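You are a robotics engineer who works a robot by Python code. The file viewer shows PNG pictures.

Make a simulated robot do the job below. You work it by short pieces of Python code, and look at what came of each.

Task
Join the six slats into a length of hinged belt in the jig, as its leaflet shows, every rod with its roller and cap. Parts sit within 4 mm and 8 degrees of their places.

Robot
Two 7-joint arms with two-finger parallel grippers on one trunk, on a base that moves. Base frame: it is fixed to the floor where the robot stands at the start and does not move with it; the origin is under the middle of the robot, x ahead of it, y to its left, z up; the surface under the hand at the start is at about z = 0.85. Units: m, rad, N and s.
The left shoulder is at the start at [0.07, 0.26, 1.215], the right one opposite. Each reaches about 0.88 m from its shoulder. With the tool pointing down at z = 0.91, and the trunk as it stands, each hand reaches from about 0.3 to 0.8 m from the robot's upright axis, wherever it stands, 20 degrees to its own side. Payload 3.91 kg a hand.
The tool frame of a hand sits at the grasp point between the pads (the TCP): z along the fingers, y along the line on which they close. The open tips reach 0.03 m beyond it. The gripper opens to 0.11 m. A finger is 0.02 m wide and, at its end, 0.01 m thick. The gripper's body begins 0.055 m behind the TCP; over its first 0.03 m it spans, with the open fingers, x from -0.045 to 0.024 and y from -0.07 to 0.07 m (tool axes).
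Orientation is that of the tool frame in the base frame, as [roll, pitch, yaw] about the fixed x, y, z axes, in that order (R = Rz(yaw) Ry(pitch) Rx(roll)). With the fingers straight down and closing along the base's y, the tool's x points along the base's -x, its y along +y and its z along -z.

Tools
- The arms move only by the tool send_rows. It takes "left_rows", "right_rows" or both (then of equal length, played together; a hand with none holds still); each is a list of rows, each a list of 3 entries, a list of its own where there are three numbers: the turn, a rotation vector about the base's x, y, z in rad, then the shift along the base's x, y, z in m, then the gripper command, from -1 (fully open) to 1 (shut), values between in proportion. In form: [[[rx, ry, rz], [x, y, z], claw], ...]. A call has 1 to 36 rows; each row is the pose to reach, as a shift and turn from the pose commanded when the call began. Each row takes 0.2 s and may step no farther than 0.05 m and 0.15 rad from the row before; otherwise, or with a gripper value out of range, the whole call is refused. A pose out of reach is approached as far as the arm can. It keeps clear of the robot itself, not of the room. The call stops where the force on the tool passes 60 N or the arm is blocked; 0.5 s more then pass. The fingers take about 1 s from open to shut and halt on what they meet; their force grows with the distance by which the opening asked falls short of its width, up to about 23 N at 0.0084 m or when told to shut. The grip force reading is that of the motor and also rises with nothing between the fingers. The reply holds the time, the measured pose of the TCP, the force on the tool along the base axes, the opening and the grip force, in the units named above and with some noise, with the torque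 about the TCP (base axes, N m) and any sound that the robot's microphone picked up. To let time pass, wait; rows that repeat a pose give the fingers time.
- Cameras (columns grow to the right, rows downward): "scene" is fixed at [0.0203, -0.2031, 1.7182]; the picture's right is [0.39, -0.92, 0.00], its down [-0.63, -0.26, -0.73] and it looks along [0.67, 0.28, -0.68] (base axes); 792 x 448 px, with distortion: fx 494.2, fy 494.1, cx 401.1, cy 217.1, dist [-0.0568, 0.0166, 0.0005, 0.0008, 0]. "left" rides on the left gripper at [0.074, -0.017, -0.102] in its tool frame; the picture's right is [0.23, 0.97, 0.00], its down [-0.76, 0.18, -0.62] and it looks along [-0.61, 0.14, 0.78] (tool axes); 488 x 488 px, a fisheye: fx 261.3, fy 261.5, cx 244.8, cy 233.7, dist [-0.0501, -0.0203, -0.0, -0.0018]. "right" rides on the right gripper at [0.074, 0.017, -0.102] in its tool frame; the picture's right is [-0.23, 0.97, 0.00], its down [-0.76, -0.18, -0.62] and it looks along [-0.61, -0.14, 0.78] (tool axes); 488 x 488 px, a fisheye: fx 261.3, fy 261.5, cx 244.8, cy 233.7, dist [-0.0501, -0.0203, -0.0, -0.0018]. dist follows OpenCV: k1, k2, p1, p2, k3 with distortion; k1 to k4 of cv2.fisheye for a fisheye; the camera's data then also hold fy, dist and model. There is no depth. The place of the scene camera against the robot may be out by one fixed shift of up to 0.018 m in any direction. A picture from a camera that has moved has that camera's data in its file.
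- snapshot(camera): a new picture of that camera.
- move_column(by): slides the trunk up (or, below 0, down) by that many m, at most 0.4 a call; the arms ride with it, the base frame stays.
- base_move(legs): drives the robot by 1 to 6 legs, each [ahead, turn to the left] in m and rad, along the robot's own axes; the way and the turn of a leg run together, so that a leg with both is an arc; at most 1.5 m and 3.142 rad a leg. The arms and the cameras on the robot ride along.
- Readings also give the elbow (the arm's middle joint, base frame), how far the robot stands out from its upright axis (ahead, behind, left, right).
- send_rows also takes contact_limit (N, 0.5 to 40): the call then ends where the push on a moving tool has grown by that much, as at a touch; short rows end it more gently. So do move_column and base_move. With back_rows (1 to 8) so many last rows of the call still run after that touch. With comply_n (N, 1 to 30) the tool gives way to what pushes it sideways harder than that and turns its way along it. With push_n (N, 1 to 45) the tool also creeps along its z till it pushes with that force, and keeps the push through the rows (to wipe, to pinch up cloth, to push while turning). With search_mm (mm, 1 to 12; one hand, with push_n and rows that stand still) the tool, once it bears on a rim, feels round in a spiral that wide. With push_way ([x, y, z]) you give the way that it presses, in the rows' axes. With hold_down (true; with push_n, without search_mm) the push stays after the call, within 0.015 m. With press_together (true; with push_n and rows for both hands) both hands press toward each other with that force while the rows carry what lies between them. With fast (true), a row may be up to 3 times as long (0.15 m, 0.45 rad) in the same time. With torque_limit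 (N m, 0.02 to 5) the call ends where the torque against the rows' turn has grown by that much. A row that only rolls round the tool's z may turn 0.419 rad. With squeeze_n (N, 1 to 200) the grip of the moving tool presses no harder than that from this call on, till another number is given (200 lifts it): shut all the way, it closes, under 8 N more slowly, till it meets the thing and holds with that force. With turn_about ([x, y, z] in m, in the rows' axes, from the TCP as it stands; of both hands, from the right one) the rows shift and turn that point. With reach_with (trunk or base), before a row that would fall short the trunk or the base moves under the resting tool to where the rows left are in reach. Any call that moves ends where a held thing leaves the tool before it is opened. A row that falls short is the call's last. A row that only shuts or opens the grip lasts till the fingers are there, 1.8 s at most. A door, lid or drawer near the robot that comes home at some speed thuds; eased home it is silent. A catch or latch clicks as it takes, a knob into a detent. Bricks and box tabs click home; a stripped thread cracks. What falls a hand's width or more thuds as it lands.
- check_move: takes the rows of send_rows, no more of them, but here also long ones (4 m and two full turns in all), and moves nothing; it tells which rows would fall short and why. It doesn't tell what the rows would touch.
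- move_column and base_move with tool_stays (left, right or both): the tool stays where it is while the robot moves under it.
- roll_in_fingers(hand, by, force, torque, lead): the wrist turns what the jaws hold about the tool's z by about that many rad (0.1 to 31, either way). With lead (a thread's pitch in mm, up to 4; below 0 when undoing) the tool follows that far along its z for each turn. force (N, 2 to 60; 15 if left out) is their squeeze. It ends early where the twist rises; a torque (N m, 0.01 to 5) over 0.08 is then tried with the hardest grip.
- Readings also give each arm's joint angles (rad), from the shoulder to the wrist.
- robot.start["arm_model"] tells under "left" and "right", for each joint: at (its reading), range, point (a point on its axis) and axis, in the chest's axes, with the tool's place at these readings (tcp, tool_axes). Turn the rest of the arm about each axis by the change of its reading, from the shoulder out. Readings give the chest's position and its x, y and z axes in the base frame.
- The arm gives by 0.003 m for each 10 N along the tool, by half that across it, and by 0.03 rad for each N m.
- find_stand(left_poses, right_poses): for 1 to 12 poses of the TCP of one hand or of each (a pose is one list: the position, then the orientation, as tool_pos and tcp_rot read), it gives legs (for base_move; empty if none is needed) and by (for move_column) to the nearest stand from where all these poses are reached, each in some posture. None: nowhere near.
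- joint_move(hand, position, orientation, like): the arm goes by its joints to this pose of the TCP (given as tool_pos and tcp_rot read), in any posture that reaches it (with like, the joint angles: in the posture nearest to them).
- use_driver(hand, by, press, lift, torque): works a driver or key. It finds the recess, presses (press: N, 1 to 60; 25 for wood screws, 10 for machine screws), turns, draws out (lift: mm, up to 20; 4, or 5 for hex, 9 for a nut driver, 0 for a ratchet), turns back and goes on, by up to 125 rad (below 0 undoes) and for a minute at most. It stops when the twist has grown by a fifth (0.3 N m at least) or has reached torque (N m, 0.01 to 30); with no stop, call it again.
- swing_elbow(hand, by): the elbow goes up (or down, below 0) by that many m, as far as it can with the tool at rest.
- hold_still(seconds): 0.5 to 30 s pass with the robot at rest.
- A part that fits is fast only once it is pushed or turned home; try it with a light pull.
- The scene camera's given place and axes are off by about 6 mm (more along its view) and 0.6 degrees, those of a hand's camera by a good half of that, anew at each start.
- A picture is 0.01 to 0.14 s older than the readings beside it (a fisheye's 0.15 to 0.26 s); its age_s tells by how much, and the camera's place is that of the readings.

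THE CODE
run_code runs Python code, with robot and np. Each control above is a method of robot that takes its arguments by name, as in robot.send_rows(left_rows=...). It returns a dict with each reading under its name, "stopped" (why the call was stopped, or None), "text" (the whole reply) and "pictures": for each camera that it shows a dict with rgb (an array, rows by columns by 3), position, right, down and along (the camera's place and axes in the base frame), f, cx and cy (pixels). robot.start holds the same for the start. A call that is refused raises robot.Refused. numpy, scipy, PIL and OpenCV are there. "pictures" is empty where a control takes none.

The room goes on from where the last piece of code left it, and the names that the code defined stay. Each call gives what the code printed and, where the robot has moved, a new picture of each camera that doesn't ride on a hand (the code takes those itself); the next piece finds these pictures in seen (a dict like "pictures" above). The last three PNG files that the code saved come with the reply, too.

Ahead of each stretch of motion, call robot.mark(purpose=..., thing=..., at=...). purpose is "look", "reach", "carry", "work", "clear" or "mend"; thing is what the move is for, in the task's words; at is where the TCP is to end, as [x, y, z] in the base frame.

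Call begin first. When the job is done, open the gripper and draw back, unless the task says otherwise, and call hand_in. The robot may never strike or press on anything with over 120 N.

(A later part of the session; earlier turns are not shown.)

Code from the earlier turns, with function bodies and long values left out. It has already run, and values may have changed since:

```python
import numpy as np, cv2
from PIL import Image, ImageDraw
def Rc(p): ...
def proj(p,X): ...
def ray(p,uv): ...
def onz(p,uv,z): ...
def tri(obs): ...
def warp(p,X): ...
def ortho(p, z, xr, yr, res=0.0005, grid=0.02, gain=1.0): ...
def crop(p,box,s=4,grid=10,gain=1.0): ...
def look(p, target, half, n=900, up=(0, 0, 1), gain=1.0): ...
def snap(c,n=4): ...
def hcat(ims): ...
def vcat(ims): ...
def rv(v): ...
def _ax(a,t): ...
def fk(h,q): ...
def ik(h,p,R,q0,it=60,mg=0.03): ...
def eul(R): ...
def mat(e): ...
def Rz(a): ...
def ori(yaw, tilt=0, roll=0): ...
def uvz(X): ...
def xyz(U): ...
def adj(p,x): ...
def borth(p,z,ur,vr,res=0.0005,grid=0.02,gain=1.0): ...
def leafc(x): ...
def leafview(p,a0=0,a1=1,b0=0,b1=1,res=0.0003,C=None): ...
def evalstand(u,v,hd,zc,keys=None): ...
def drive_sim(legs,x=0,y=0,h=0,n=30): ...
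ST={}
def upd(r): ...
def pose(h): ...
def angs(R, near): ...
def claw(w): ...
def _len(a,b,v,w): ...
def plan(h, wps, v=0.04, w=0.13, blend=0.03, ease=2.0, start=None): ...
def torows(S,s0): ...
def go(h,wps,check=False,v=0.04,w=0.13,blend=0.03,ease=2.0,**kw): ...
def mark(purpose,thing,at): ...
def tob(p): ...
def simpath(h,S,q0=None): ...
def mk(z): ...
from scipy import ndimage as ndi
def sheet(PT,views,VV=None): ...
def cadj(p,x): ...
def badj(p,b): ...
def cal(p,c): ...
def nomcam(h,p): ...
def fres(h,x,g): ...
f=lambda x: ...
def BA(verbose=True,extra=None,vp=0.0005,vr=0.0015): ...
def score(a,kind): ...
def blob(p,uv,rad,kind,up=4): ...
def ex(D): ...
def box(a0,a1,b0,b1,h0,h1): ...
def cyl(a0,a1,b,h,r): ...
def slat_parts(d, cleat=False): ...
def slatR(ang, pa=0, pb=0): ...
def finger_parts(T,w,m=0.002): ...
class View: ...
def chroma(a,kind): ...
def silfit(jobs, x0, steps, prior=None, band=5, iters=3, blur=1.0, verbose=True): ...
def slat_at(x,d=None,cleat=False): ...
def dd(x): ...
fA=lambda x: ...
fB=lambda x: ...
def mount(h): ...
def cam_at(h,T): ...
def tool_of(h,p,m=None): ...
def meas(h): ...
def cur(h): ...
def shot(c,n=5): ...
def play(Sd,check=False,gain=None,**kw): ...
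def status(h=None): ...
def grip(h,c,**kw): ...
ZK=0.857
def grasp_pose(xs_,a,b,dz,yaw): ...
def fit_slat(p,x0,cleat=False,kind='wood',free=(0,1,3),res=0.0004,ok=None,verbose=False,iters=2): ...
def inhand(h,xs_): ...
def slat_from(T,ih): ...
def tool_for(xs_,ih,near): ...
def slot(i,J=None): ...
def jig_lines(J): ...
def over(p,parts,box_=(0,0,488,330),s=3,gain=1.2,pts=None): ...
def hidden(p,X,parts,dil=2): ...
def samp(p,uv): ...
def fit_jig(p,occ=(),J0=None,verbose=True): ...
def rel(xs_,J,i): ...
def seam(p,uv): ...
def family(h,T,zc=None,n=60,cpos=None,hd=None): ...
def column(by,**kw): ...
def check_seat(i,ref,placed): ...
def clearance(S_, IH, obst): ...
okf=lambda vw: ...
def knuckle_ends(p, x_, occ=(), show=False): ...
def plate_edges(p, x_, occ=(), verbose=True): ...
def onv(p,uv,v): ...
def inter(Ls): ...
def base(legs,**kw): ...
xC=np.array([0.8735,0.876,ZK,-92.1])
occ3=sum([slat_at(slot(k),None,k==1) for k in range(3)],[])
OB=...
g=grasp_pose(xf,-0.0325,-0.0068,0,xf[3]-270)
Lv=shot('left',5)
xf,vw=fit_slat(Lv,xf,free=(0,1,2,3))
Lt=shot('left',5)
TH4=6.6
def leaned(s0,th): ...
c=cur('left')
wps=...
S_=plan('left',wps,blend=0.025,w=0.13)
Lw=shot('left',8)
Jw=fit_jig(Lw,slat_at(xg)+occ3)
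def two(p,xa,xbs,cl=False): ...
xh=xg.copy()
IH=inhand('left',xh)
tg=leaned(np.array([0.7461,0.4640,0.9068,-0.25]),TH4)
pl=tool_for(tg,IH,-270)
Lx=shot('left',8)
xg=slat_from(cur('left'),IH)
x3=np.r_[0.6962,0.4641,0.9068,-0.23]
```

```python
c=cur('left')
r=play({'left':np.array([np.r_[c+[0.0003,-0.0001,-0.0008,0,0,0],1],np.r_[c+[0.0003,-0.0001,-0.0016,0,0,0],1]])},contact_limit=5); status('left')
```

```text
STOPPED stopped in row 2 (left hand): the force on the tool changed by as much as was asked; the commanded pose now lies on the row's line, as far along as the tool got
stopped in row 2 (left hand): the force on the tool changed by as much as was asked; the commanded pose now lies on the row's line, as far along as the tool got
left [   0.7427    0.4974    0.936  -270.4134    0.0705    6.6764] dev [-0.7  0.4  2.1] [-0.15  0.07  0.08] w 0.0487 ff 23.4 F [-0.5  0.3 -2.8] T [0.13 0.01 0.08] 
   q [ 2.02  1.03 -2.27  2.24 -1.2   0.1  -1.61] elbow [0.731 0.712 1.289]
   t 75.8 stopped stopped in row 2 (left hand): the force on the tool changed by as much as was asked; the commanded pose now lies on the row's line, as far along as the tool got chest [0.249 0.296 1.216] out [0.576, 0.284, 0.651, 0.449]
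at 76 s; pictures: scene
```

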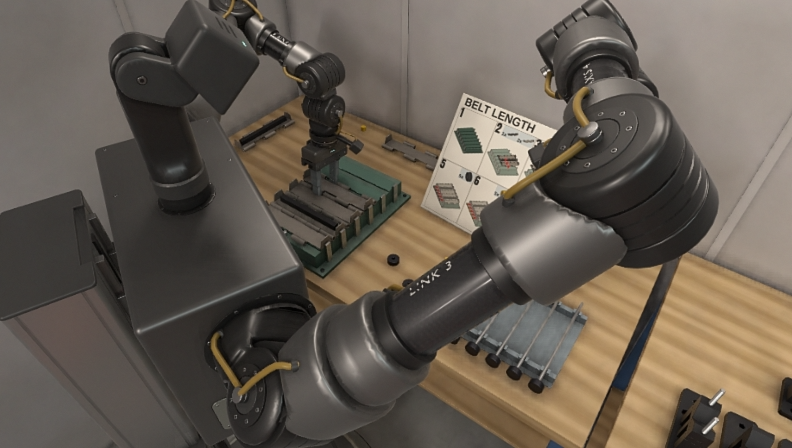

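```python
c=cur('left'); mark('clear','slat',c+[0,0,0.05,0,0,0])
r=grip('left',claw(0.054)); status('left')
Ly=shot('left',8); Jy=fit_jig(Ly,slat_at(slot(3))+occ3)
x4=np.r_[0.7457,0.4643,0.907,-0.3]; x3=np.r_[0.6957,0.4645,0.907,-0.3]
print('s4',knuckle_ends(Ly,x4)[0]); plate_edges(Ly,x4); print('s3',knuckle_ends(Ly,x3)[0]); plate_edges(Ly,x3)
View(Ly,x4[:3],0.125,0.09,0.0003,ax=[0,-1,0]).show(None,1.7).save('a.png')
```

```text
left [   0.7427    0.4974    0.936  -270.4134    0.0705    6.6764] dev [ 1.  -0.7  0.6] [0.03 0.07 0.  ] w 0.0537 ff 0.1 F [-1.3  1.6  0.1] T [0.02 0.02 0.02] 
   q [ 2.01  1.03 -2.27  2.23 -1.2   0.11 -1.61] elbow [0.731 0.71  1.287]
   t 76.3 stopped None chest [0.249 0.296 1.216] out [0.576, 0.284, 0.651, 0.45]
jig [ 0.5946  0.4661  0.9085 -0.3732] sd [0.0006 0.002  0.0014 0.1165] n 15 0 0 rms px 0.05
s4 [(0.019, 0.025, 1, 0.17, 3.6), (0.061, 0.025, -1, -0.52, 6.2), (-0.059, -0.025, -1, -2.9, 0.1), (-0.021, -0.025, 1, -1.6, 2.2), (0.021, -0.025, -1, -0.62, 4.9), (0.059, -0.025, 1, 0.56, 5.9)]
  db -0.44 mm, dang -0.01 deg [(0.029, 1, 0.51), (0.04, 1, 0.48), (0.051, 1, 0.41), (-0.091, -1, -0.38), (-0.08, -1, -0.47), (-0.069, -1, -0.46), (-0.011, -1, -0.51), (0.0, -1, -0.55), (0.011, -1, -0.57), (0.069, -1, -0.72), (0.08, -1, -0.7)]
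s3 [(-0.061, 0.025, 1, 3.51, 0.0), (-0.019, 0.025, -1, -0.18, 2.7), (0.019, 0.025, 1, -0.53, 3.7), (0.061, 0.025, -1, -0.0, 4.8), (-0.021, -0.025, 1, -0.04, 2.9), (0.021, -0.025, -1, 0.12, 5.3), (0.059, -0.025, 1, 0.02, 5.1)]
  db 0.30 mm, dang -0.04 deg [(0.051, 1, -0.67), (-0.011, -1, 0.33), (0.0, -1, 0.31), (0.011, -1, 0.32), (0.069, -1, 0.3), (0.08, -1, 0.33)]
at 76 s; pictures: scene, a.png
```

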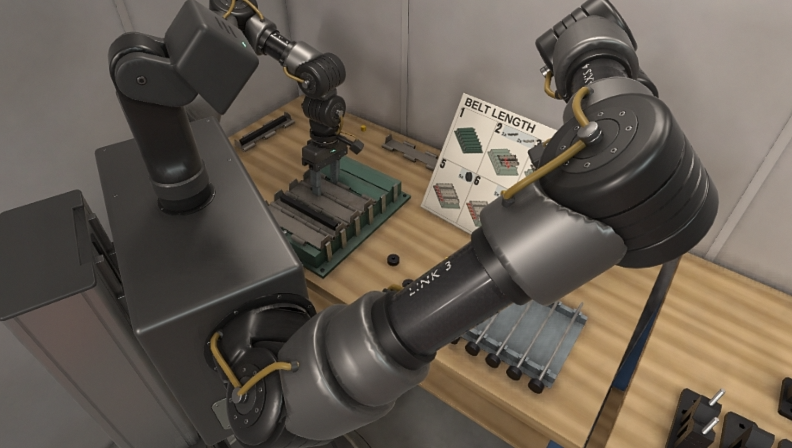

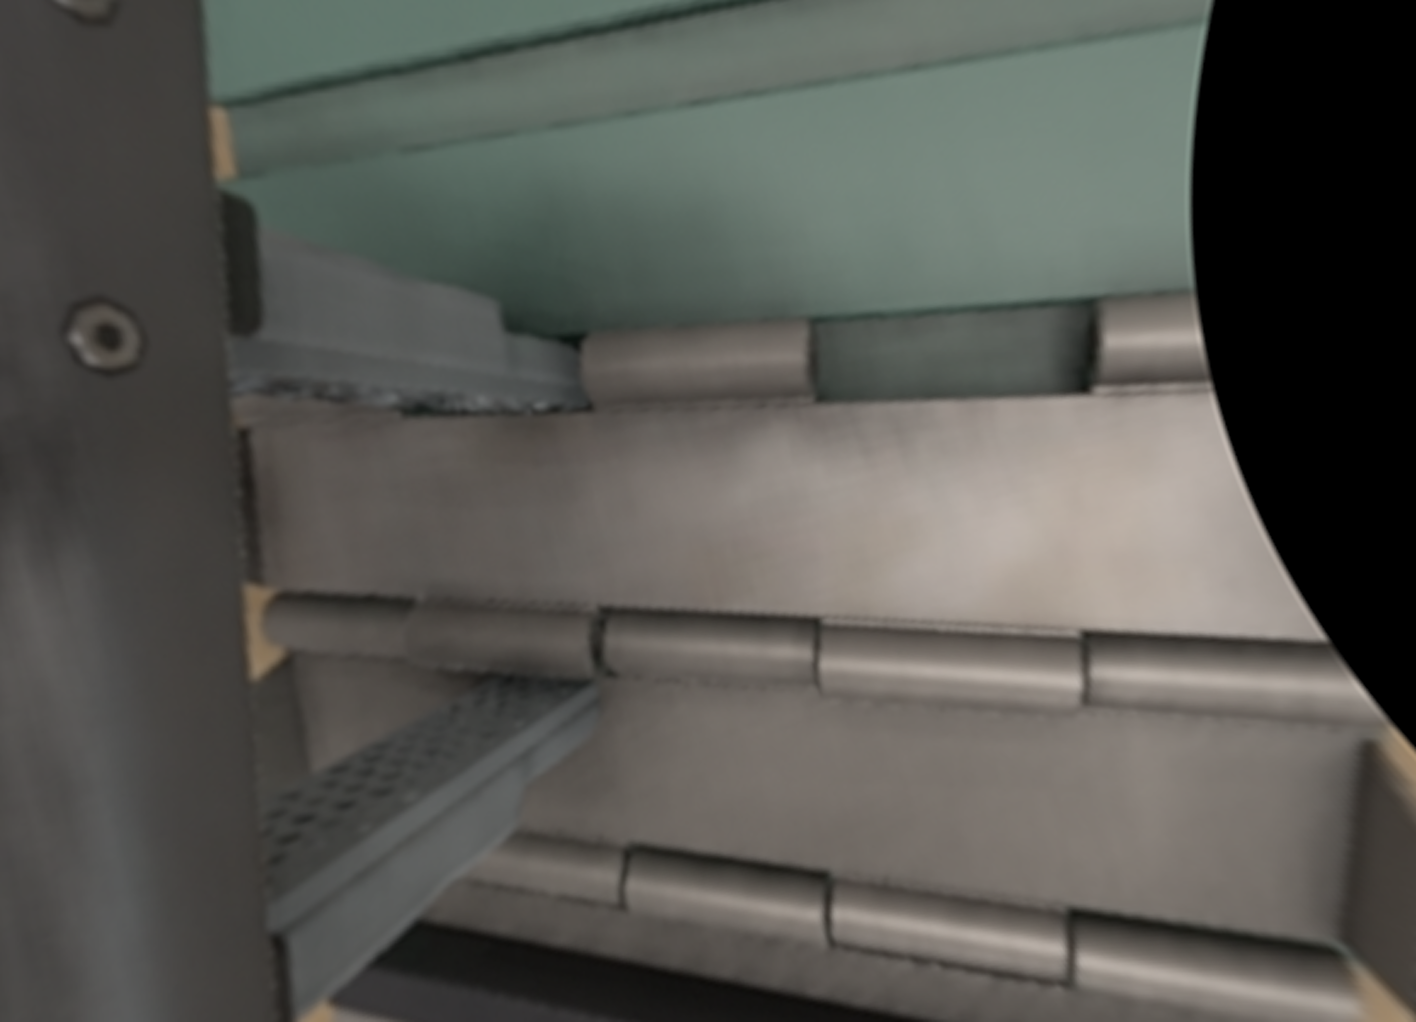

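```python
xF=np.array([1.0517,0.4376,ZK,177.1]); gF=grasp_pose(xF,0,0.0068,-0.0035,xF[3]-450); print(gF)
c=cur('left'); wps=[np.r_[c[:2],c[2]+0.05,c[3:],claw(0.056),0.025],np.r_[0.95,0.45,0.985,-272,0,0,claw(0.066)],np.r_[gF+[0,0,0.04,0,0,0],claw(0.066),0.03]]
print(go('left',wps,check=True)['text'])
r=go('left',wps[:1],ease=1.5); status('left')
Lz=shot('left',8); Jz=fit_jig(Lz,slat_at(slot(3))+occ3)
for k in (3,2,1):
    x_=slot(k,Jz); print(k,knuckle_ends(Lz,x_)[0]); plate_edges(Lz,x_)
View(Lz,x4[:3],0.125,0.09,0.0003,ax=[0,-1,0]).show(None,1.7).save('a.png')
```

```text
[   1.0449    0.4379    0.8835 -272.9       0.        0.    ]
every row is in reach
left [   0.7427    0.4974    0.986  -270.4134    0.0705    6.6764] dev [ 1.1 -1.  -0.1] [ 0.02 -0.08 -0.03] w 0.055 ff 0.1 F [-0.3  0.5  0.7] T [ 0.03 -0.03  0.01] 
   q [ 2.14  1.04 -2.22  2.27 -1.29  0.24 -1.58] elbow [0.718 0.718 1.313]
   t 78.3 stopped None chest [0.249 0.296 1.216] out [0.576, 0.284, 0.652, 0.45]
jig [ 0.5943  0.4668  0.9083 -0.323 ] sd [0.0004 0.0011 0.0013 0.1047] n 18 4 1 rms px 0.20
3 [(-0.019, 0.025, -1, 0.99, 2.7), (0.019, 0.025, 1, 0.74, 3.3), (0.061, 0.025, -1, -0.12, 5.2), (-0.059, -0.025, -1, 1.59, 1.2), (-0.021, -0.025, 1, 0.65, 2.6), (0.021, -0.025, -1, 0.8, 4.9), (0.059, -0.025, 1, 0.34, 5.6)]
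  db 1.91 mm, dang -0.04 deg [(-0.029, 1, 1.81), (0.029, 1, 1.74), (0.04, 1, 1.67), (0.051, 1, 1.69), (-0.091, -1, 2.04), (-0.08, -1, 1.97), (-0.069, -1, 2.0), (-0.011, -1, 2.1), (0.0, -1, 1.96), (0.011, -1, 1.89), (0.069, -1, 1.95), (0.08, -1, 1.93), (0.091, -1, 1.97)]
2 [(-0.1, 0.025, -1, 0.0, -0.1), (-0.061, 0.025, 1, 1.43, 1.6), (-0.019, 0.025, -1, 1.08, 2.9), (0.019, 0.025, 1, 0.54, 4.6), (0.061, 0.025, -1, 0.21, 5.5), (0.1, 0.025, 1, 0.12, 1.5), (-0.021, -0.025, 1, 0.78, 2.3), (0.021, -0.025, -1, 0.87, 4.3), (0.059, -0.025, 1, 0.37, 4.3)]
  db 1.71 mm, dang 0.24 deg [(-0.051, 1, 1.35), (-0.04, 1, 1.41), (-0.029, 1, 1.59), (0.029, 1, 1.82), (0.04, 1, 1.85), (0.051, 1, 1.87), (-0.011, -1, 1.89), (0.0, -1, 1.87), (0.011, -1, 1.89), (0.069, -1, 2.02), (0.08, -1, 2.0), (0.091, -1, 2.05)]
1 [(-0.019, 0.025, -1, 1.22, 2.4), (0.019, 0.025, 1, 0.6, 3.4), (0.061, 0.025, -1, 0.31, 4.2), (0.1, 0.025, 1, 0.21, 1.7), (-0.059, -0.025, -1, 1.38, 1.0), (-0.021, -0.025, 1, 0.69, 2.2), (0.021, -0.025, -1, 0.86, 2.6), (0.059, -0.025, 1, 0.05, 3.3)]
  db 0.78 mm, dang 0.20 deg [(-0.04, 1, 0.74), (-0.029, 1, 0.56), (0.029, 1, 0.88), (0.04, 1, 0.95), (0.051, 1, 0.95)]
at 78 s; pictures: scene, a.png
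```

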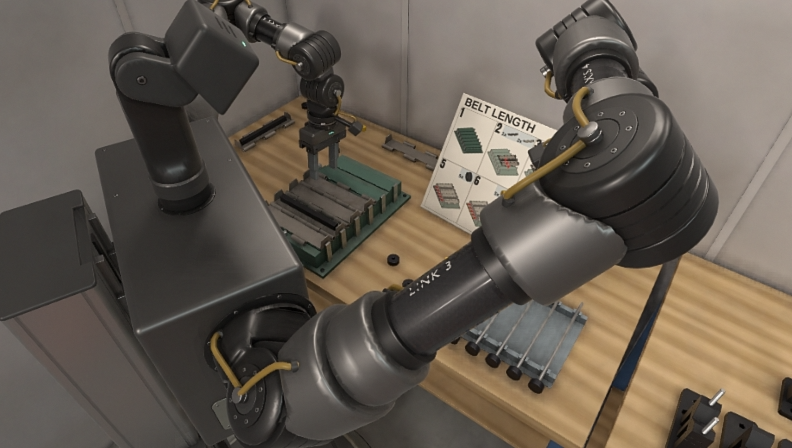

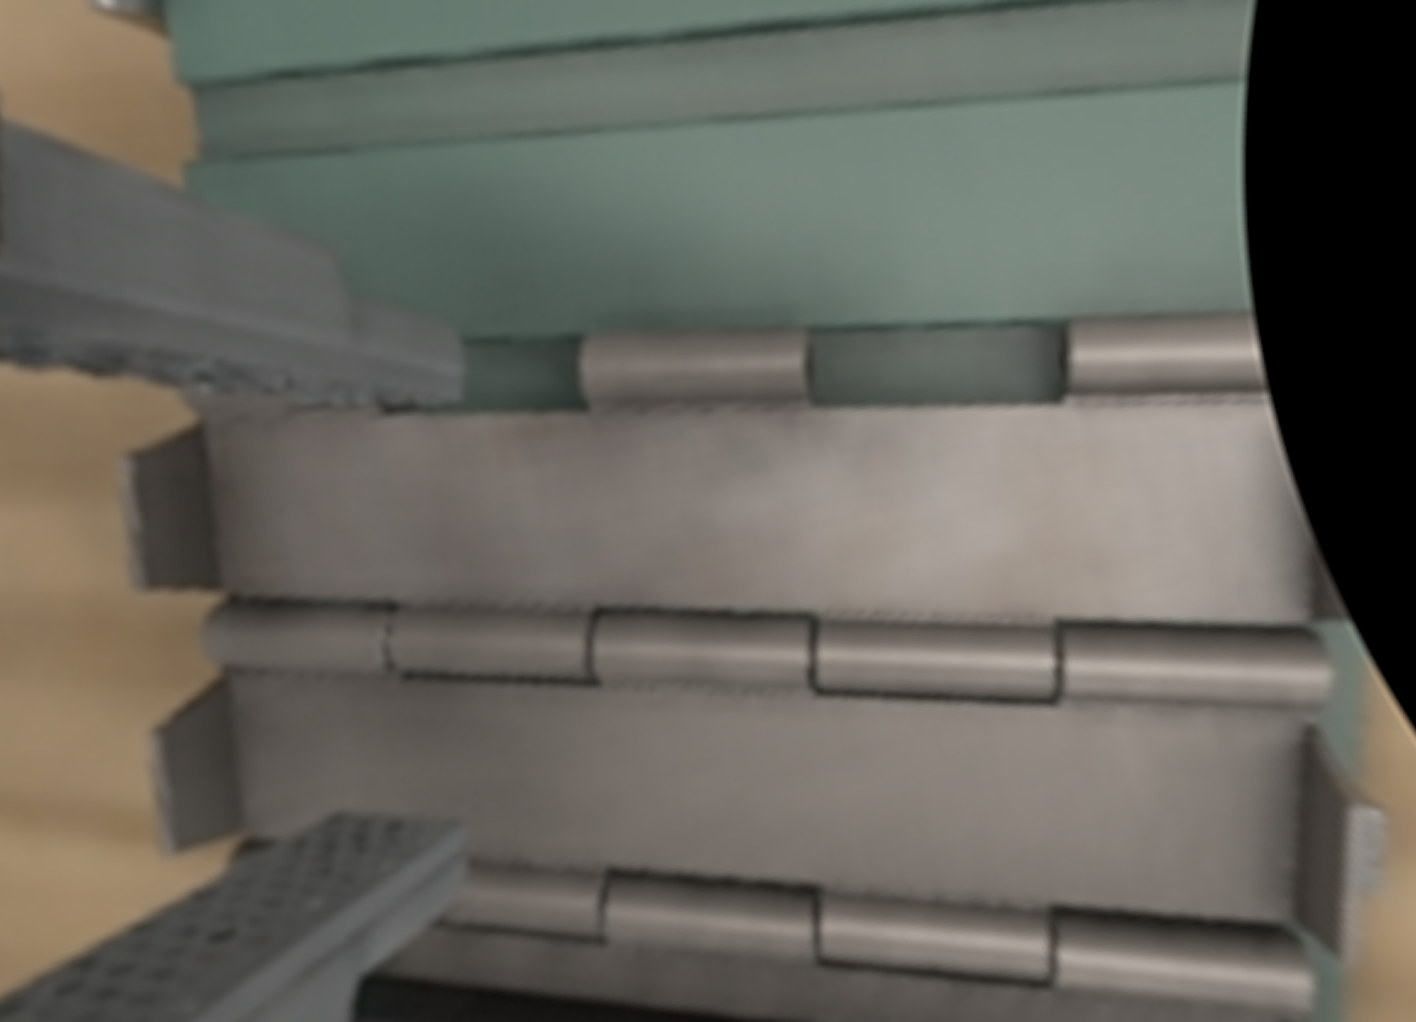

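```python
mark('reach','slat',gF)
r=go('left',wps[1:],blend=0.04); status('left')
La=shot('left',6); xF2,vw=fit_slat(La,xF,free=(0,1,2,3),iters=3); print(xF2); print(knuckle_ends(La,xF2)[0]); plate_edges(La,xF2)
vw.show(slat_at(xF2),2).save('a.png'); crop(La,(0,0,488,488),s=2,grid=20,gain=1.2).save('b.png')
```

```text
left [   1.0451    0.4371    0.9225 -272.7595   -0.0516    0.1258] dev [ 0.4 -1.7 -2. ] [ 0.28 -0.1   0.25] w 0.0655 ff 0.0 F [-0.7 -0.2 -0.1] T [-0.    0.01 -0.02] 
   q [ 1.66  0.38 -2.44  0.57 -1.12  0.74 -2.45] elbow [0.795 0.473 1.224]
   t 81.1 stopped None chest [0.249 0.296 1.215] out [0.739, 0.284, 0.502, 0.449]
[  1.0535   0.4369   0.8576 177.0988   0.       0.    ]
[(-0.1, 0.025, -1, 0.38, 2.0), (-0.061, 0.025, 1, 0.22, 2.6), (-0.019, 0.025, -1, -1.02, 2.6), (0.019, 0.025, 1, -0.69, 0.8), (0.061, 0.025, -1, -1.51, 1.7), (-0.059, -0.025, -1, 0.05, 2.6), (-0.021, -0.025, 1, -0.3, 1.7), (0.059, -0.025, 1, -0.26, 0.1)]
  db -0.03 mm, dang -0.19 deg [(-0.051, 1, -0.17), (-0.04, 1, -0.25), (-0.029, 1, -0.18), (0.029, 1, -0.24), (0.04, 1, -0.22), (0.051, 1, -0.12), (-0.091, -1, 0.38), (-0.08, -1, 0.27), (-0.069, -1, 0.3), (-0.011, -1, 0.14), (0.0, -1, 0.1), (0.011, -1, 0.1)]
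at 81 s; pictures: scene, a.png, b.png
```

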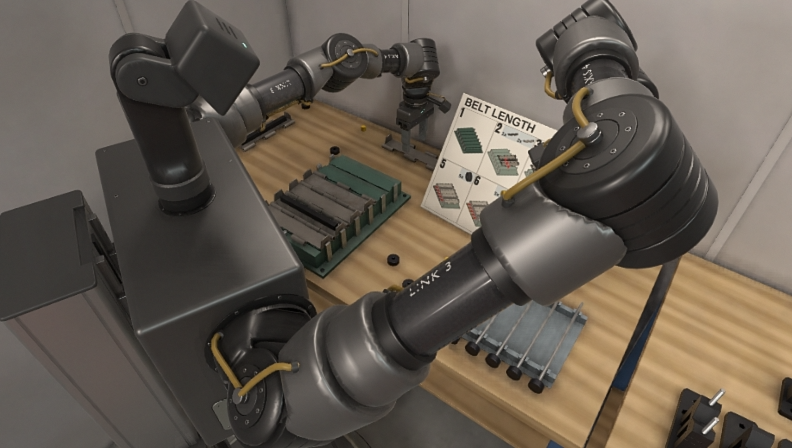

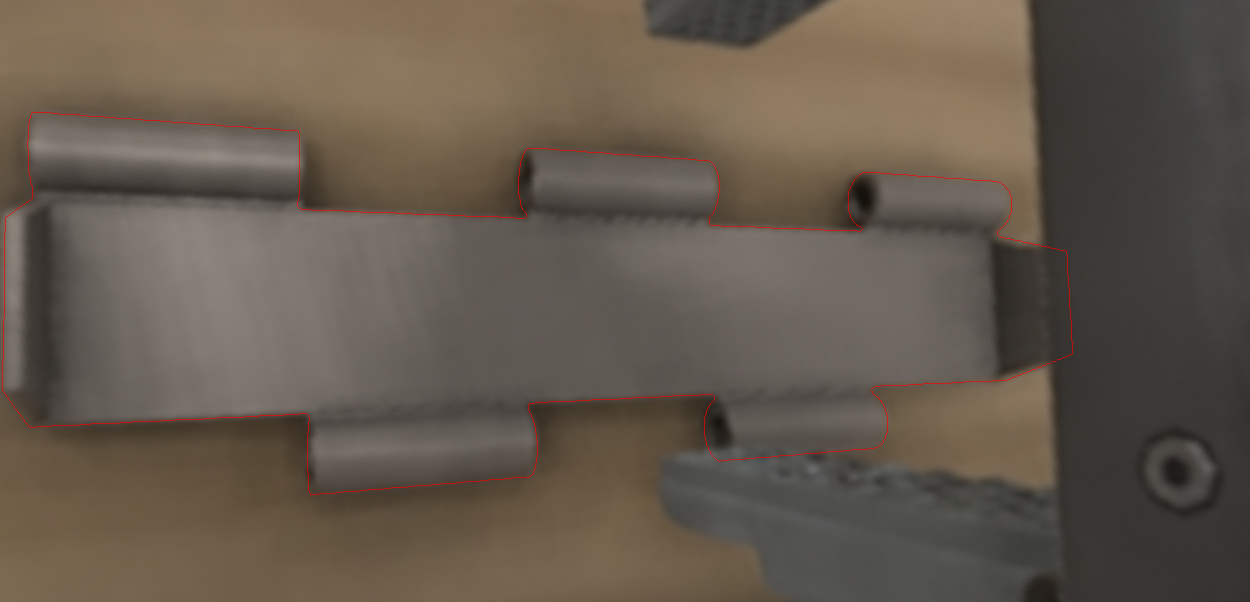

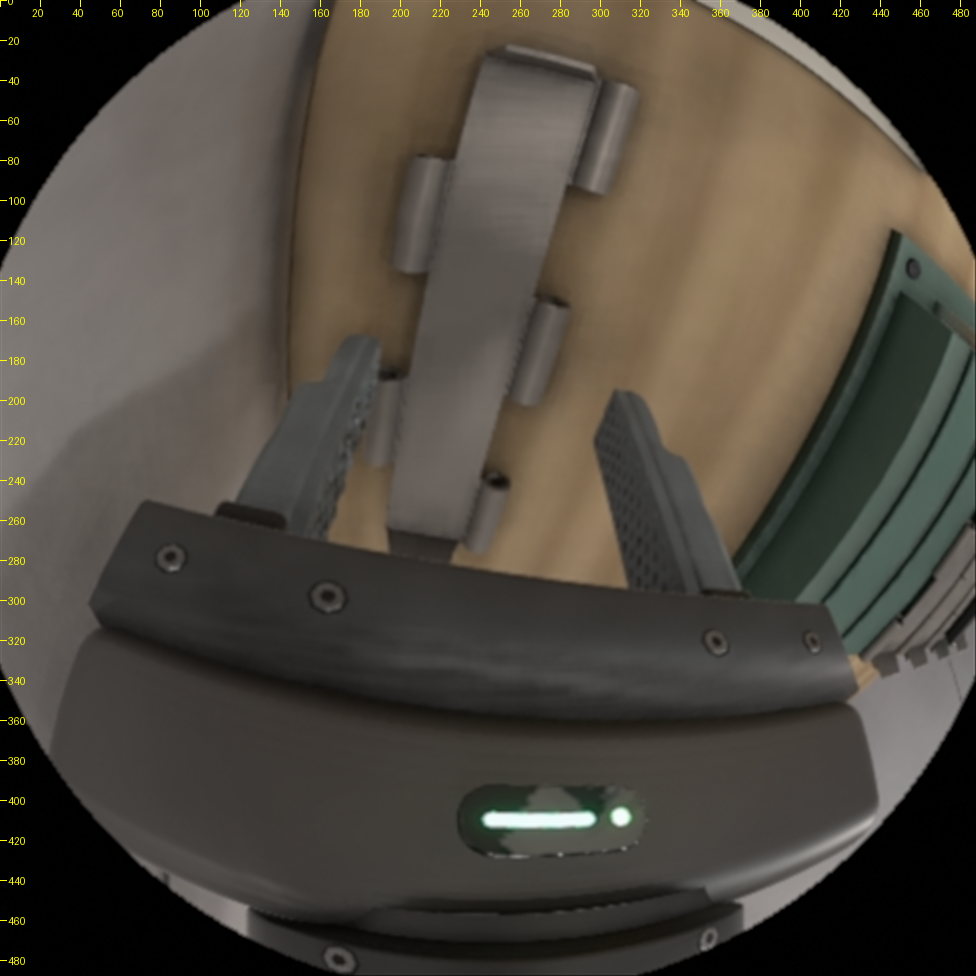

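```python
gF=grasp_pose(xF2,0,0.0068,0,xF2[3]-450); gF[2]=xF2[2]+0.0257
r=go('left',[np.r_[gF+[0,0,0.016,0,0,0],claw(0.064),0.02],np.r_[gF,claw(0.062),0.012]],blend=0.008,ease=1.5)
r=grip('left',1.0); status('left')
Lb_=shot('left',5); xf,vw=fit_slat(Lb_,xF2,free=(0,1,2,3)); print(xf); xf[2]-=0.0008
xf,vw=fit_slat(Lb_,xf); print(xf); print(knuckle_ends(Lb_,xf)[0]); plate_edges(Lb_,xf)
IH=inhand('left',xf); print(IH[0])
assert abs(ST['left_grip_width']-0.0488)<0.001
pl=tool_for(slot(5),IH,-90); c=cur('left'); print(pl)
wps=[np.r_[c[0]-0.003,c[1],0.925,c[3:],1,0.025],np.r_[0.97,0.45,0.98,c[3]+8,0,0,1],np.r_[pl[:2],0.985,pl[3:],1],np.r_[pl[:2],pl[2]+0.017,pl[3:],1,0.02]]
S_=plan('left',wps,blend=0.025,w=0.135); OB[0]=((0.56,0.355,0.85),(0.775,0.575,0.93))
print(len(S_),[round(clearance(S_[:-3],IH,[o]),3) for o in OB], go('left',wps,check=True)['text'], max((s_[:3]+ori(*s_[3:6])@[0.1,0,-0.1])[0] for s_ in S_))
vw.show(slat_at(xf),2).save('a.png')
```

```text
left [   1.0467    0.4372    0.8833 -272.9012    0.        0.    ] dev [ 0.7  0.  -0.2] [-0.29  0.22 -0.07] w 0.0487 ff 22.8 F [-0.7  0.7 -1.3] T [-0.12 -0.01 -0.03] 
   q [ 1.58  0.35 -2.46  0.5  -1.06  0.75 -2.44] elbow [0.796 0.463 1.193]
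   t 83.3 stopped None chest [0.25  0.297 1.214] out [0.74, 0.284, 0.501, 0.449]
[  1.0538   0.4369   0.8579 177.035    0.       0.    ]
[  1.0538   0.4371   0.8571 177.0922   0.       0.    ]
[(-0.1, 0.025, -1, -0.45, 2.0), (-0.061, 0.025, 1, -0.12, 2.7), (0.019, 0.025, 1, 0.0, -0.0), (-0.059, -0.025, -1, -0.51, 3.3), (-0.021, -0.025, 1, -0.51, 1.7)]
  db -0.09 mm, dang -0.15 deg [(-0.051, 1, -0.08), (-0.029, 1, -0.06), (0.029, 1, -0.2), (0.04, 1, -0.21), (0.051, 1, -0.13), (-0.091, -1, 0.23), (-0.08, -1, 0.15), (-0.069, -1, 0.12)]
[-0.0002 -0.007   0.0263]
[  0.8515   0.4654   0.9348 -90.1933  -0.       0.    ]
30 [np.float64(0.023), np.float64(0.031), np.float64(0.037), np.float64(0.036)] every row is in reach 1.0412508697352882
at 83 s; pictures: scene, a.png
```

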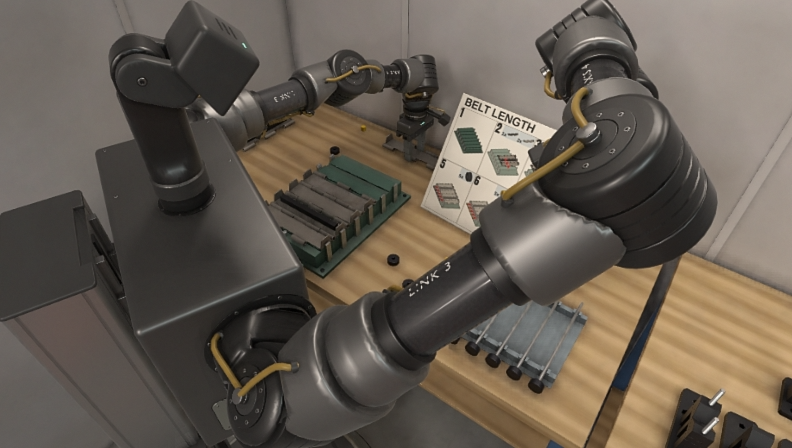

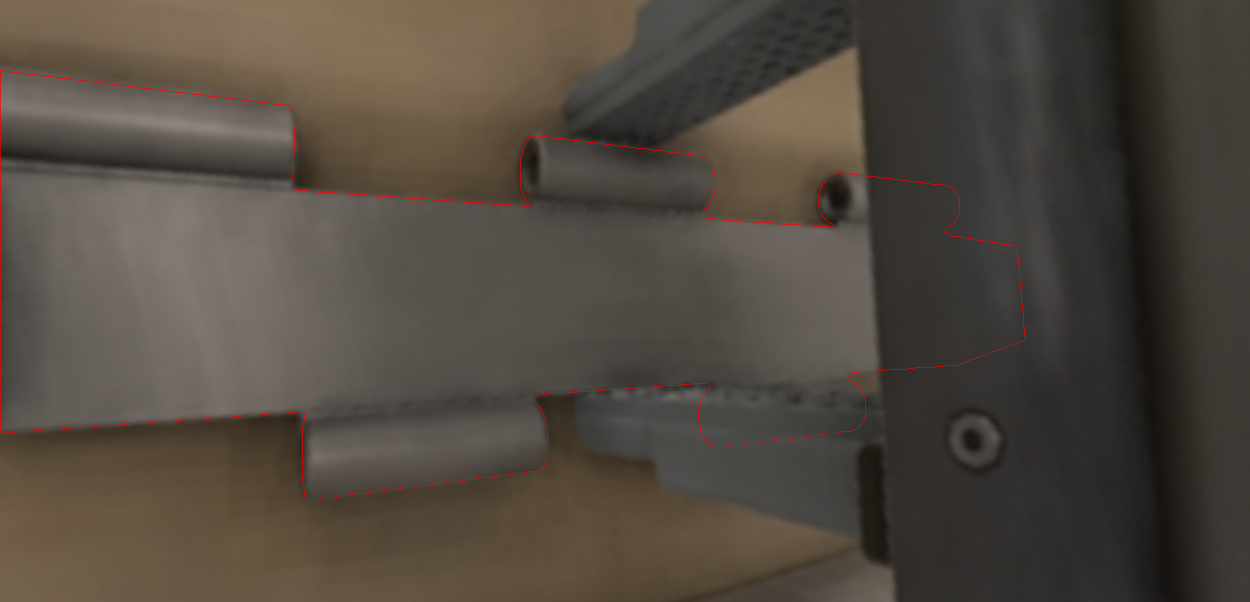

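```python
mark('carry','slat',pl)
r=play({'left':S_}); status('left')
occ4=sum([slat_at(slot(k),None,k==1) for k in range(4)],[])
Lc_=shot('left',8); xg=slat_from(cur('left'),IH); Jc=fit_jig(Lc_,slat_at(xg)+occ4); print(xg)
print('held',knuckle_ends(Lc_,xg)[0]); plate_edges(Lc_,xg)
for k in (3,2):
    x_=np.r_[0.5952+0.05*k,0.465,0.9075,-0.2]; print(k,x_,knuckle_ends(Lc_,x_,slat_at(xg))[0]); plate_edges(Lc_,x_,slat_at(xg))
over(Lc_,jig_lines(Jc)).save('a.png')
```

```text
left [  0.8517   0.4654   0.9522 -90.3184  -0.0138  -0.0092] dev [ 0.4 -0.1  0.8] [-0.25 -0.03 -0.02] w 0.0487 ff 23.1 F [-0.3  0.2 -3.4] T [ 0.    0.   -0.01] 
   q [ 1.93  0.92 -2.13  1.88 -1.25  0.13  1.33] elbow [0.755 0.671 1.289]
   t 89.7 stopped None chest [0.248 0.296 1.214] out [0.576, 0.284, 0.625, 0.449]
Traceback (most recent call last):
  File "code63", line 5, in <module>
    Lc_=shot('left',8); xg=slat_from(cur('left'),IH); Jc=fit_jig(Lc_,slat_at(xg)+occ4); print(xg)
                                                         ~~~~~~~^^^^^^^^^^^^^^^^^^^^^^
ValueError: matmul: Input operand 1 has a mismatch in its core dimension 0, with gufunc signature (n?,k),(k,m?)->(n?,m?) (size 3 is different from 0)
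at 90 s; pictures: scene
```

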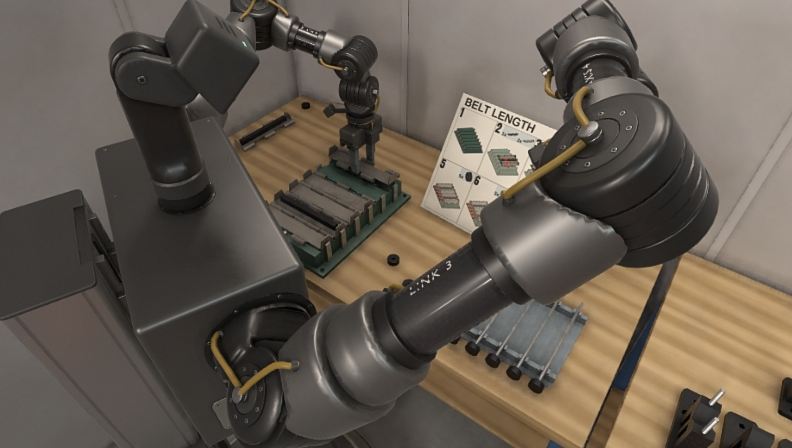

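```python
print(xg)
print('held',knuckle_ends(Lc_,xg)[0]); plate_edges(Lc_,xg)
for k in (3,2):
    x_=np.r_[0.5952+0.05*k,0.465,0.9075,-0.2]; print(k,x_,knuckle_ends(Lc_,x_,slat_at(xg))[0]); plate_edges(Lc_,x_,slat_at(xg))
over(Lc_,jig_lines(dict(u0=0.5948,v0=0.4655,zk=0.9075,ang=-0.2))).save('a.png')
ortho(Lc_,0.9037,(0.72,0.90),(0.35,0.6),res=0.00018,grid=0.01,gain=1.4).save('b.png')
```

```text
[ 0.8447  0.4652  0.9259 -0.325  -0.0092  0.0138]
held [(-0.1, 0.025, -1, -0.35, 1.6), (-0.061, 0.025, 1, -0.07, 3.1), (0.019, 0.025, 1, -0.28, 0.9), (-0.059, -0.025, -1, -0.74, 2.3), (-0.021, -0.025, 1, -0.54, 1.7)]
  db -0.11 mm, dang -0.07 deg [(-0.051, 1, -0.09), (-0.04, 1, -0.1), (-0.029, 1, -0.07), (0.029, 1, -0.22), (0.04, 1, -0.13), (0.051, 1, -0.12), (-0.091, -1, 0.09), (-0.08, -1, 0.01), (-0.069, -1, -0.1)]
3 [ 0.7452  0.465   0.9075 -0.2   ] [(-0.1, 0.025, -1, -0.04, 3.7), (-0.061, 0.025, 1, 0.3, 4.5), (-0.019, 0.025, -1, -0.63, 4.3), (0.019, 0.025, 1, -0.86, 2.9), (-0.059, -0.025, -1, 0.23, 5.0), (-0.021, -0.025, 1, -0.34, 4.5), (0.021, -0.025, -1, 0.05, 2.9), (0.059, -0.025, 1, -0.91, 1.6)]
  db 2.48 mm, dang -0.05 deg [(-0.051, 1, 2.47), (-0.04, 1, 2.47), (-0.029, 1, 2.46), (0.029, 1, 2.37), (0.04, 1, 2.37), (0.051, 1, 2.42), (-0.069, -1, 2.57), (-0.011, -1, 2.57), (0.0, -1, 2.55), (0.011, -1, 2.53), (0.069, -1, 2.48)]
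2 [ 0.6952  0.465   0.9075 -0.2   ] [(-0.061, 0.025, 1, 0.18, 5.1), (-0.019, 0.025, -1, -0.17, 4.1), (0.019, 0.025, 1, -0.72, 3.0), (0.061, 0.025, -1, -0.44, 1.9), (-0.021, -0.025, 1, -0.47, 3.4), (0.021, -0.025, -1, -0.12, 3.4), (0.059, -0.025, 1, -1.11, 1.6)]
  db 2.43 mm, dang 0.03 deg [(-0.051, 1, 2.4), (-0.04, 1, 2.41), (-0.029, 1, 2.04), (0.04, 1, 1.87), (-0.011, -1, 2.56), (0.0, -1, 2.57), (0.011, -1, 2.57), (0.069, -1, 2.5)]
at 90 s; pictures: a.png, b.png
```

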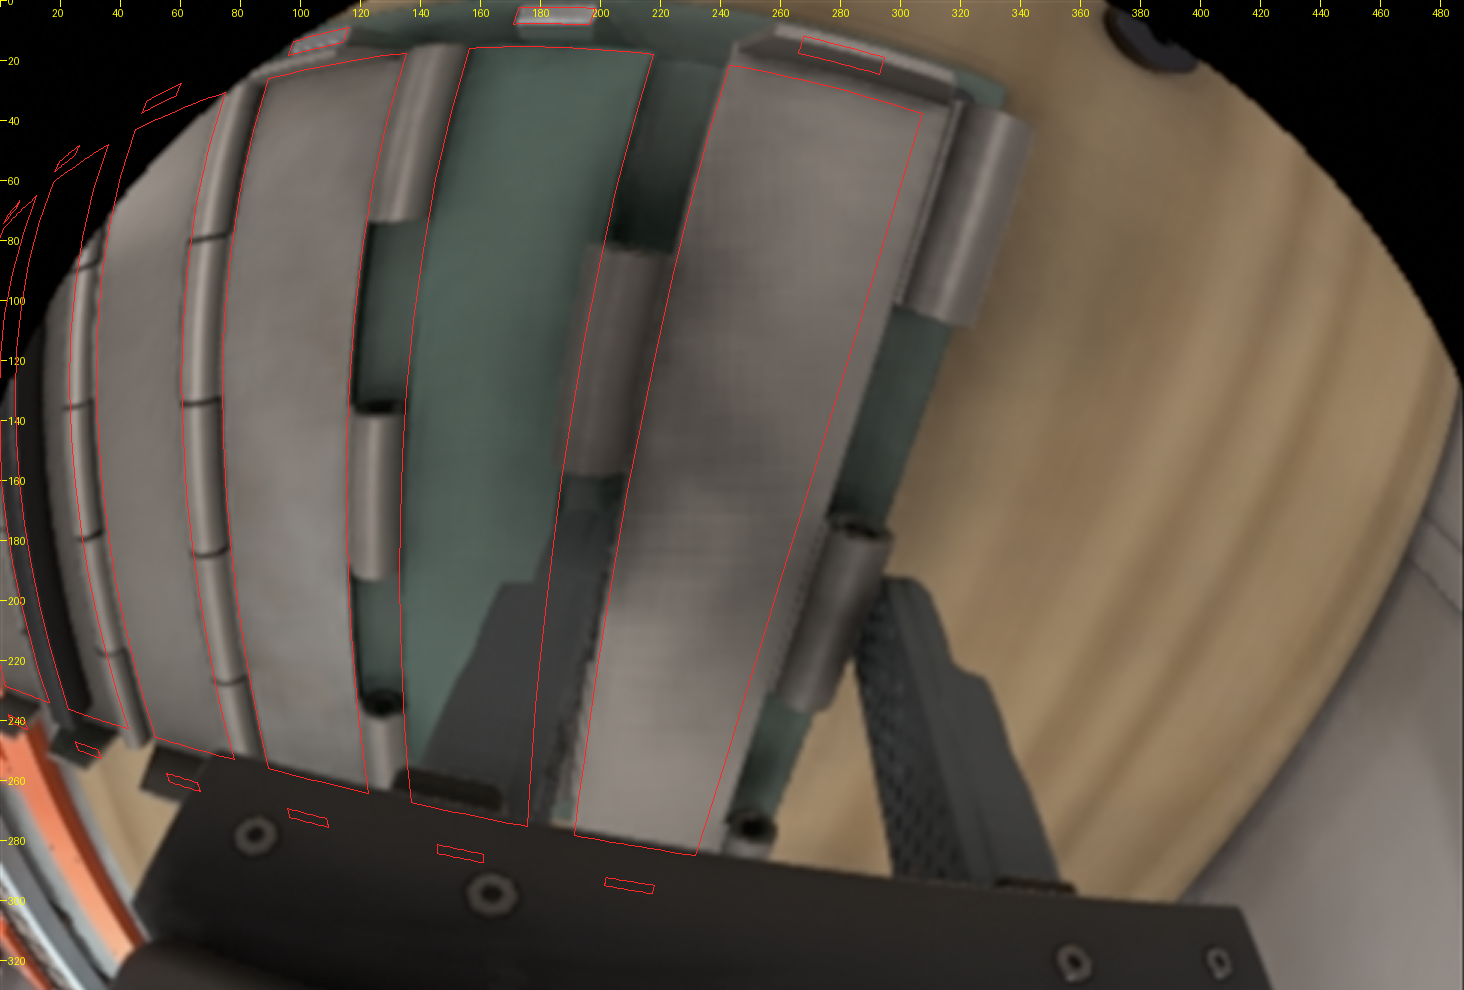

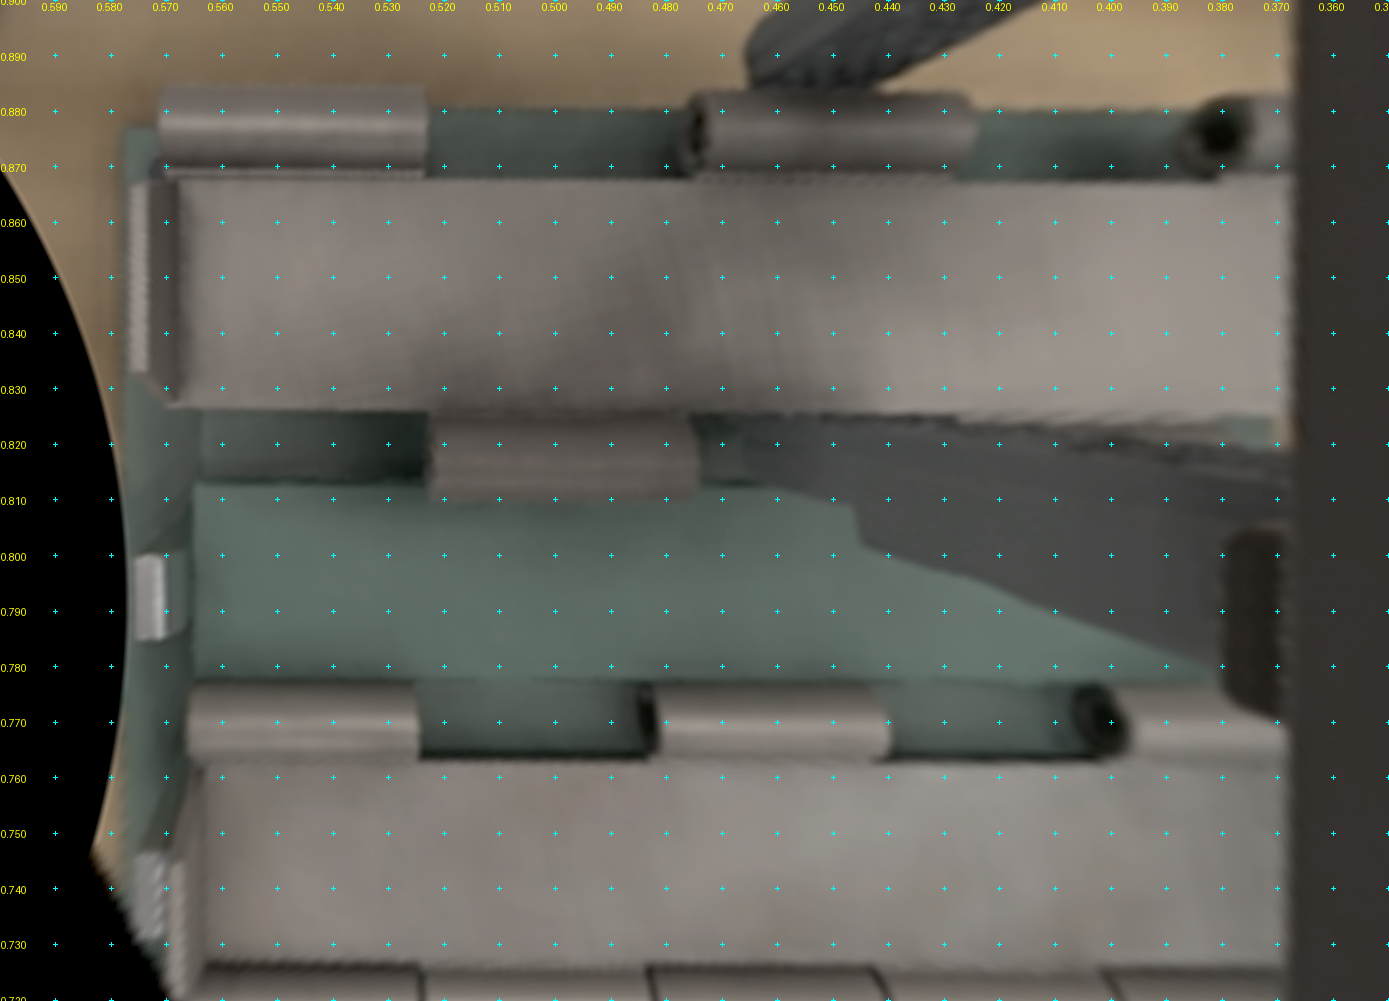

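```python
xh=xg.copy(); xh[0]=0.8446; xh[1]=0.46555; xh[3]-=0.06; IH=inhand('left',xh)
tg=np.array([0.8464,0.4645,0.9072,-0.22]); pl=tool_for(tg,IH,-90); print(pl)
r=go('left',[np.r_[pl+[0,0,0.010,0,0,0],1,0.012],np.r_[pl,1,0.006]],blend=0.004,ease=1.0); status('left')
Ld_=shot('left',6); xg=slat_from(cur('left'),IH)
ortho(Ld_,0.9075,(0.72,0.90),(0.35,0.6),res=0.00018,grid=0.01,gain=1.4).save('b.png')
```

```text
[  0.8535   0.4644   0.9335 -90.1533   0.      -0.    ]
left [  0.8535   0.4644   0.9335 -90.1533   0.      -0.    ] dev [-0.1  0.6  1.5] [-0.29 -0.13 -0.07] w 0.0487 ff 23.2 F [1.1 2.6 1.5] T [0.08 0.06 0.03] 
   q [ 1.9   0.9  -2.16  1.86 -1.2   0.1   1.33] elbow [0.757 0.662 1.28 ]
   t 90.8 stopped None chest [0.248 0.296 1.215] out [0.576, 0.284, 0.622, 0.45]
at 91 s; pictures: scene, b.png
```

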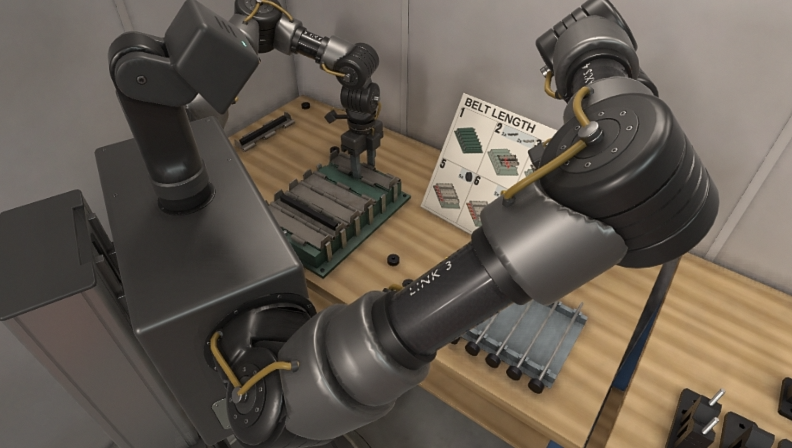

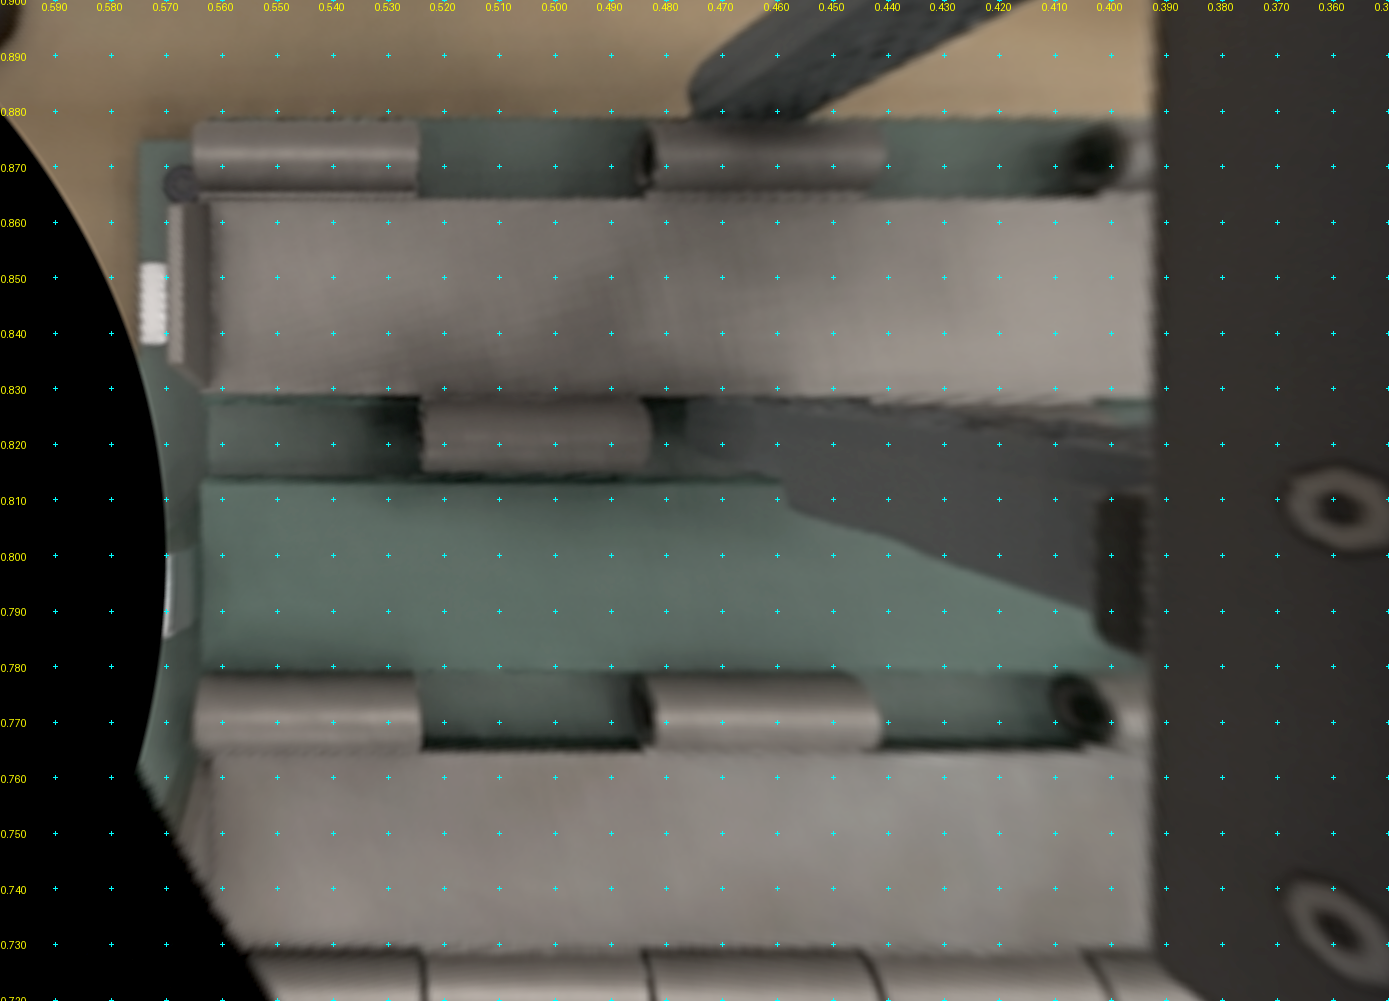

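```python
c=cur('left'); mark('clear','slat',c+[0,0,0.045,0,0,0])
r=grip('left',claw(0.054))
gC=grasp_pose(xC,0,0,0.0078,xC[3]-90); print(gC)
wps=[np.r_[c[:2],c[2]+0.05,c[3:],claw(0.054),0.03],np.r_[0.865,0.66,0.99,-135,0,0,claw(0.042)],np.r_[gC[:2],0.945,gC[3:],claw(0.032)],np.r_[gC+[0,0,0.033,0,0,0],claw(0.032),0.02]]
print(go('left',wps,check=True)['text'])
mark('reach','slat with cleat',gC)
r=go('left',wps,blend=0.03); status('left')
Le_=shot('left',6); xC3,vw=fit_slat(Le_,xC,cleat=True,iters=3,free=(0,1,2,3)); print(xC3); print(knuckle_ends(Le_,xC3)[0]); plate_edges(Le_,xC3)
vw.show(slat_at(xC3,None,True),2).save('a.png')
```

```text
[   0.8735    0.876     0.8948 -182.1       0.        0.    ]
every row is in reach
left [   0.8738    0.8762    0.9277 -182.1998   -0.1446   -0.0377] dev [ 0.6  0.4 -0.1] [-0.2  -0.29 -0.08] w 0.0317 ff 0.1 F [ 0.3  0.5 -0.2] T [-0.06 -0.    0.  ] 
   q [ 2.    1.4  -2.3   0.95 -1.35  0.23 -1.64] elbow [0.649 0.81  1.234]
   t 96.0 stopped None chest [0.251 0.296 1.216] out [0.576, 0.284, 0.849, 0.45]
[  0.8747   0.8764   0.8584 -91.9728   0.       0.    ]
[(-0.1, 0.025, -1, 0.34, 0.9), (-0.061, 0.025, 1, -0.02, 0.5), (-0.019, 0.025, -1, -0.85, 3.1), (0.061, 0.025, -1, -1.53, 2.4), (-0.059, -0.025, -1, -0.19, 4.5), (-0.021, -0.025, 1, -0.41, 1.4)]
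  db -0.09 mm, dang -0.17 deg [(-0.051, 1, -0.26), (-0.04, 1, -0.22), (-0.029, 1, -0.17), (0.04, 1, -0.19), (0.051, 1, -0.2), (-0.091, -1, 0.23), (-0.08, -1, 0.22), (-0.069, -1, 0.26), (-0.011, -1, 0.15)]
at 96 s; pictures: scene, a.png
```

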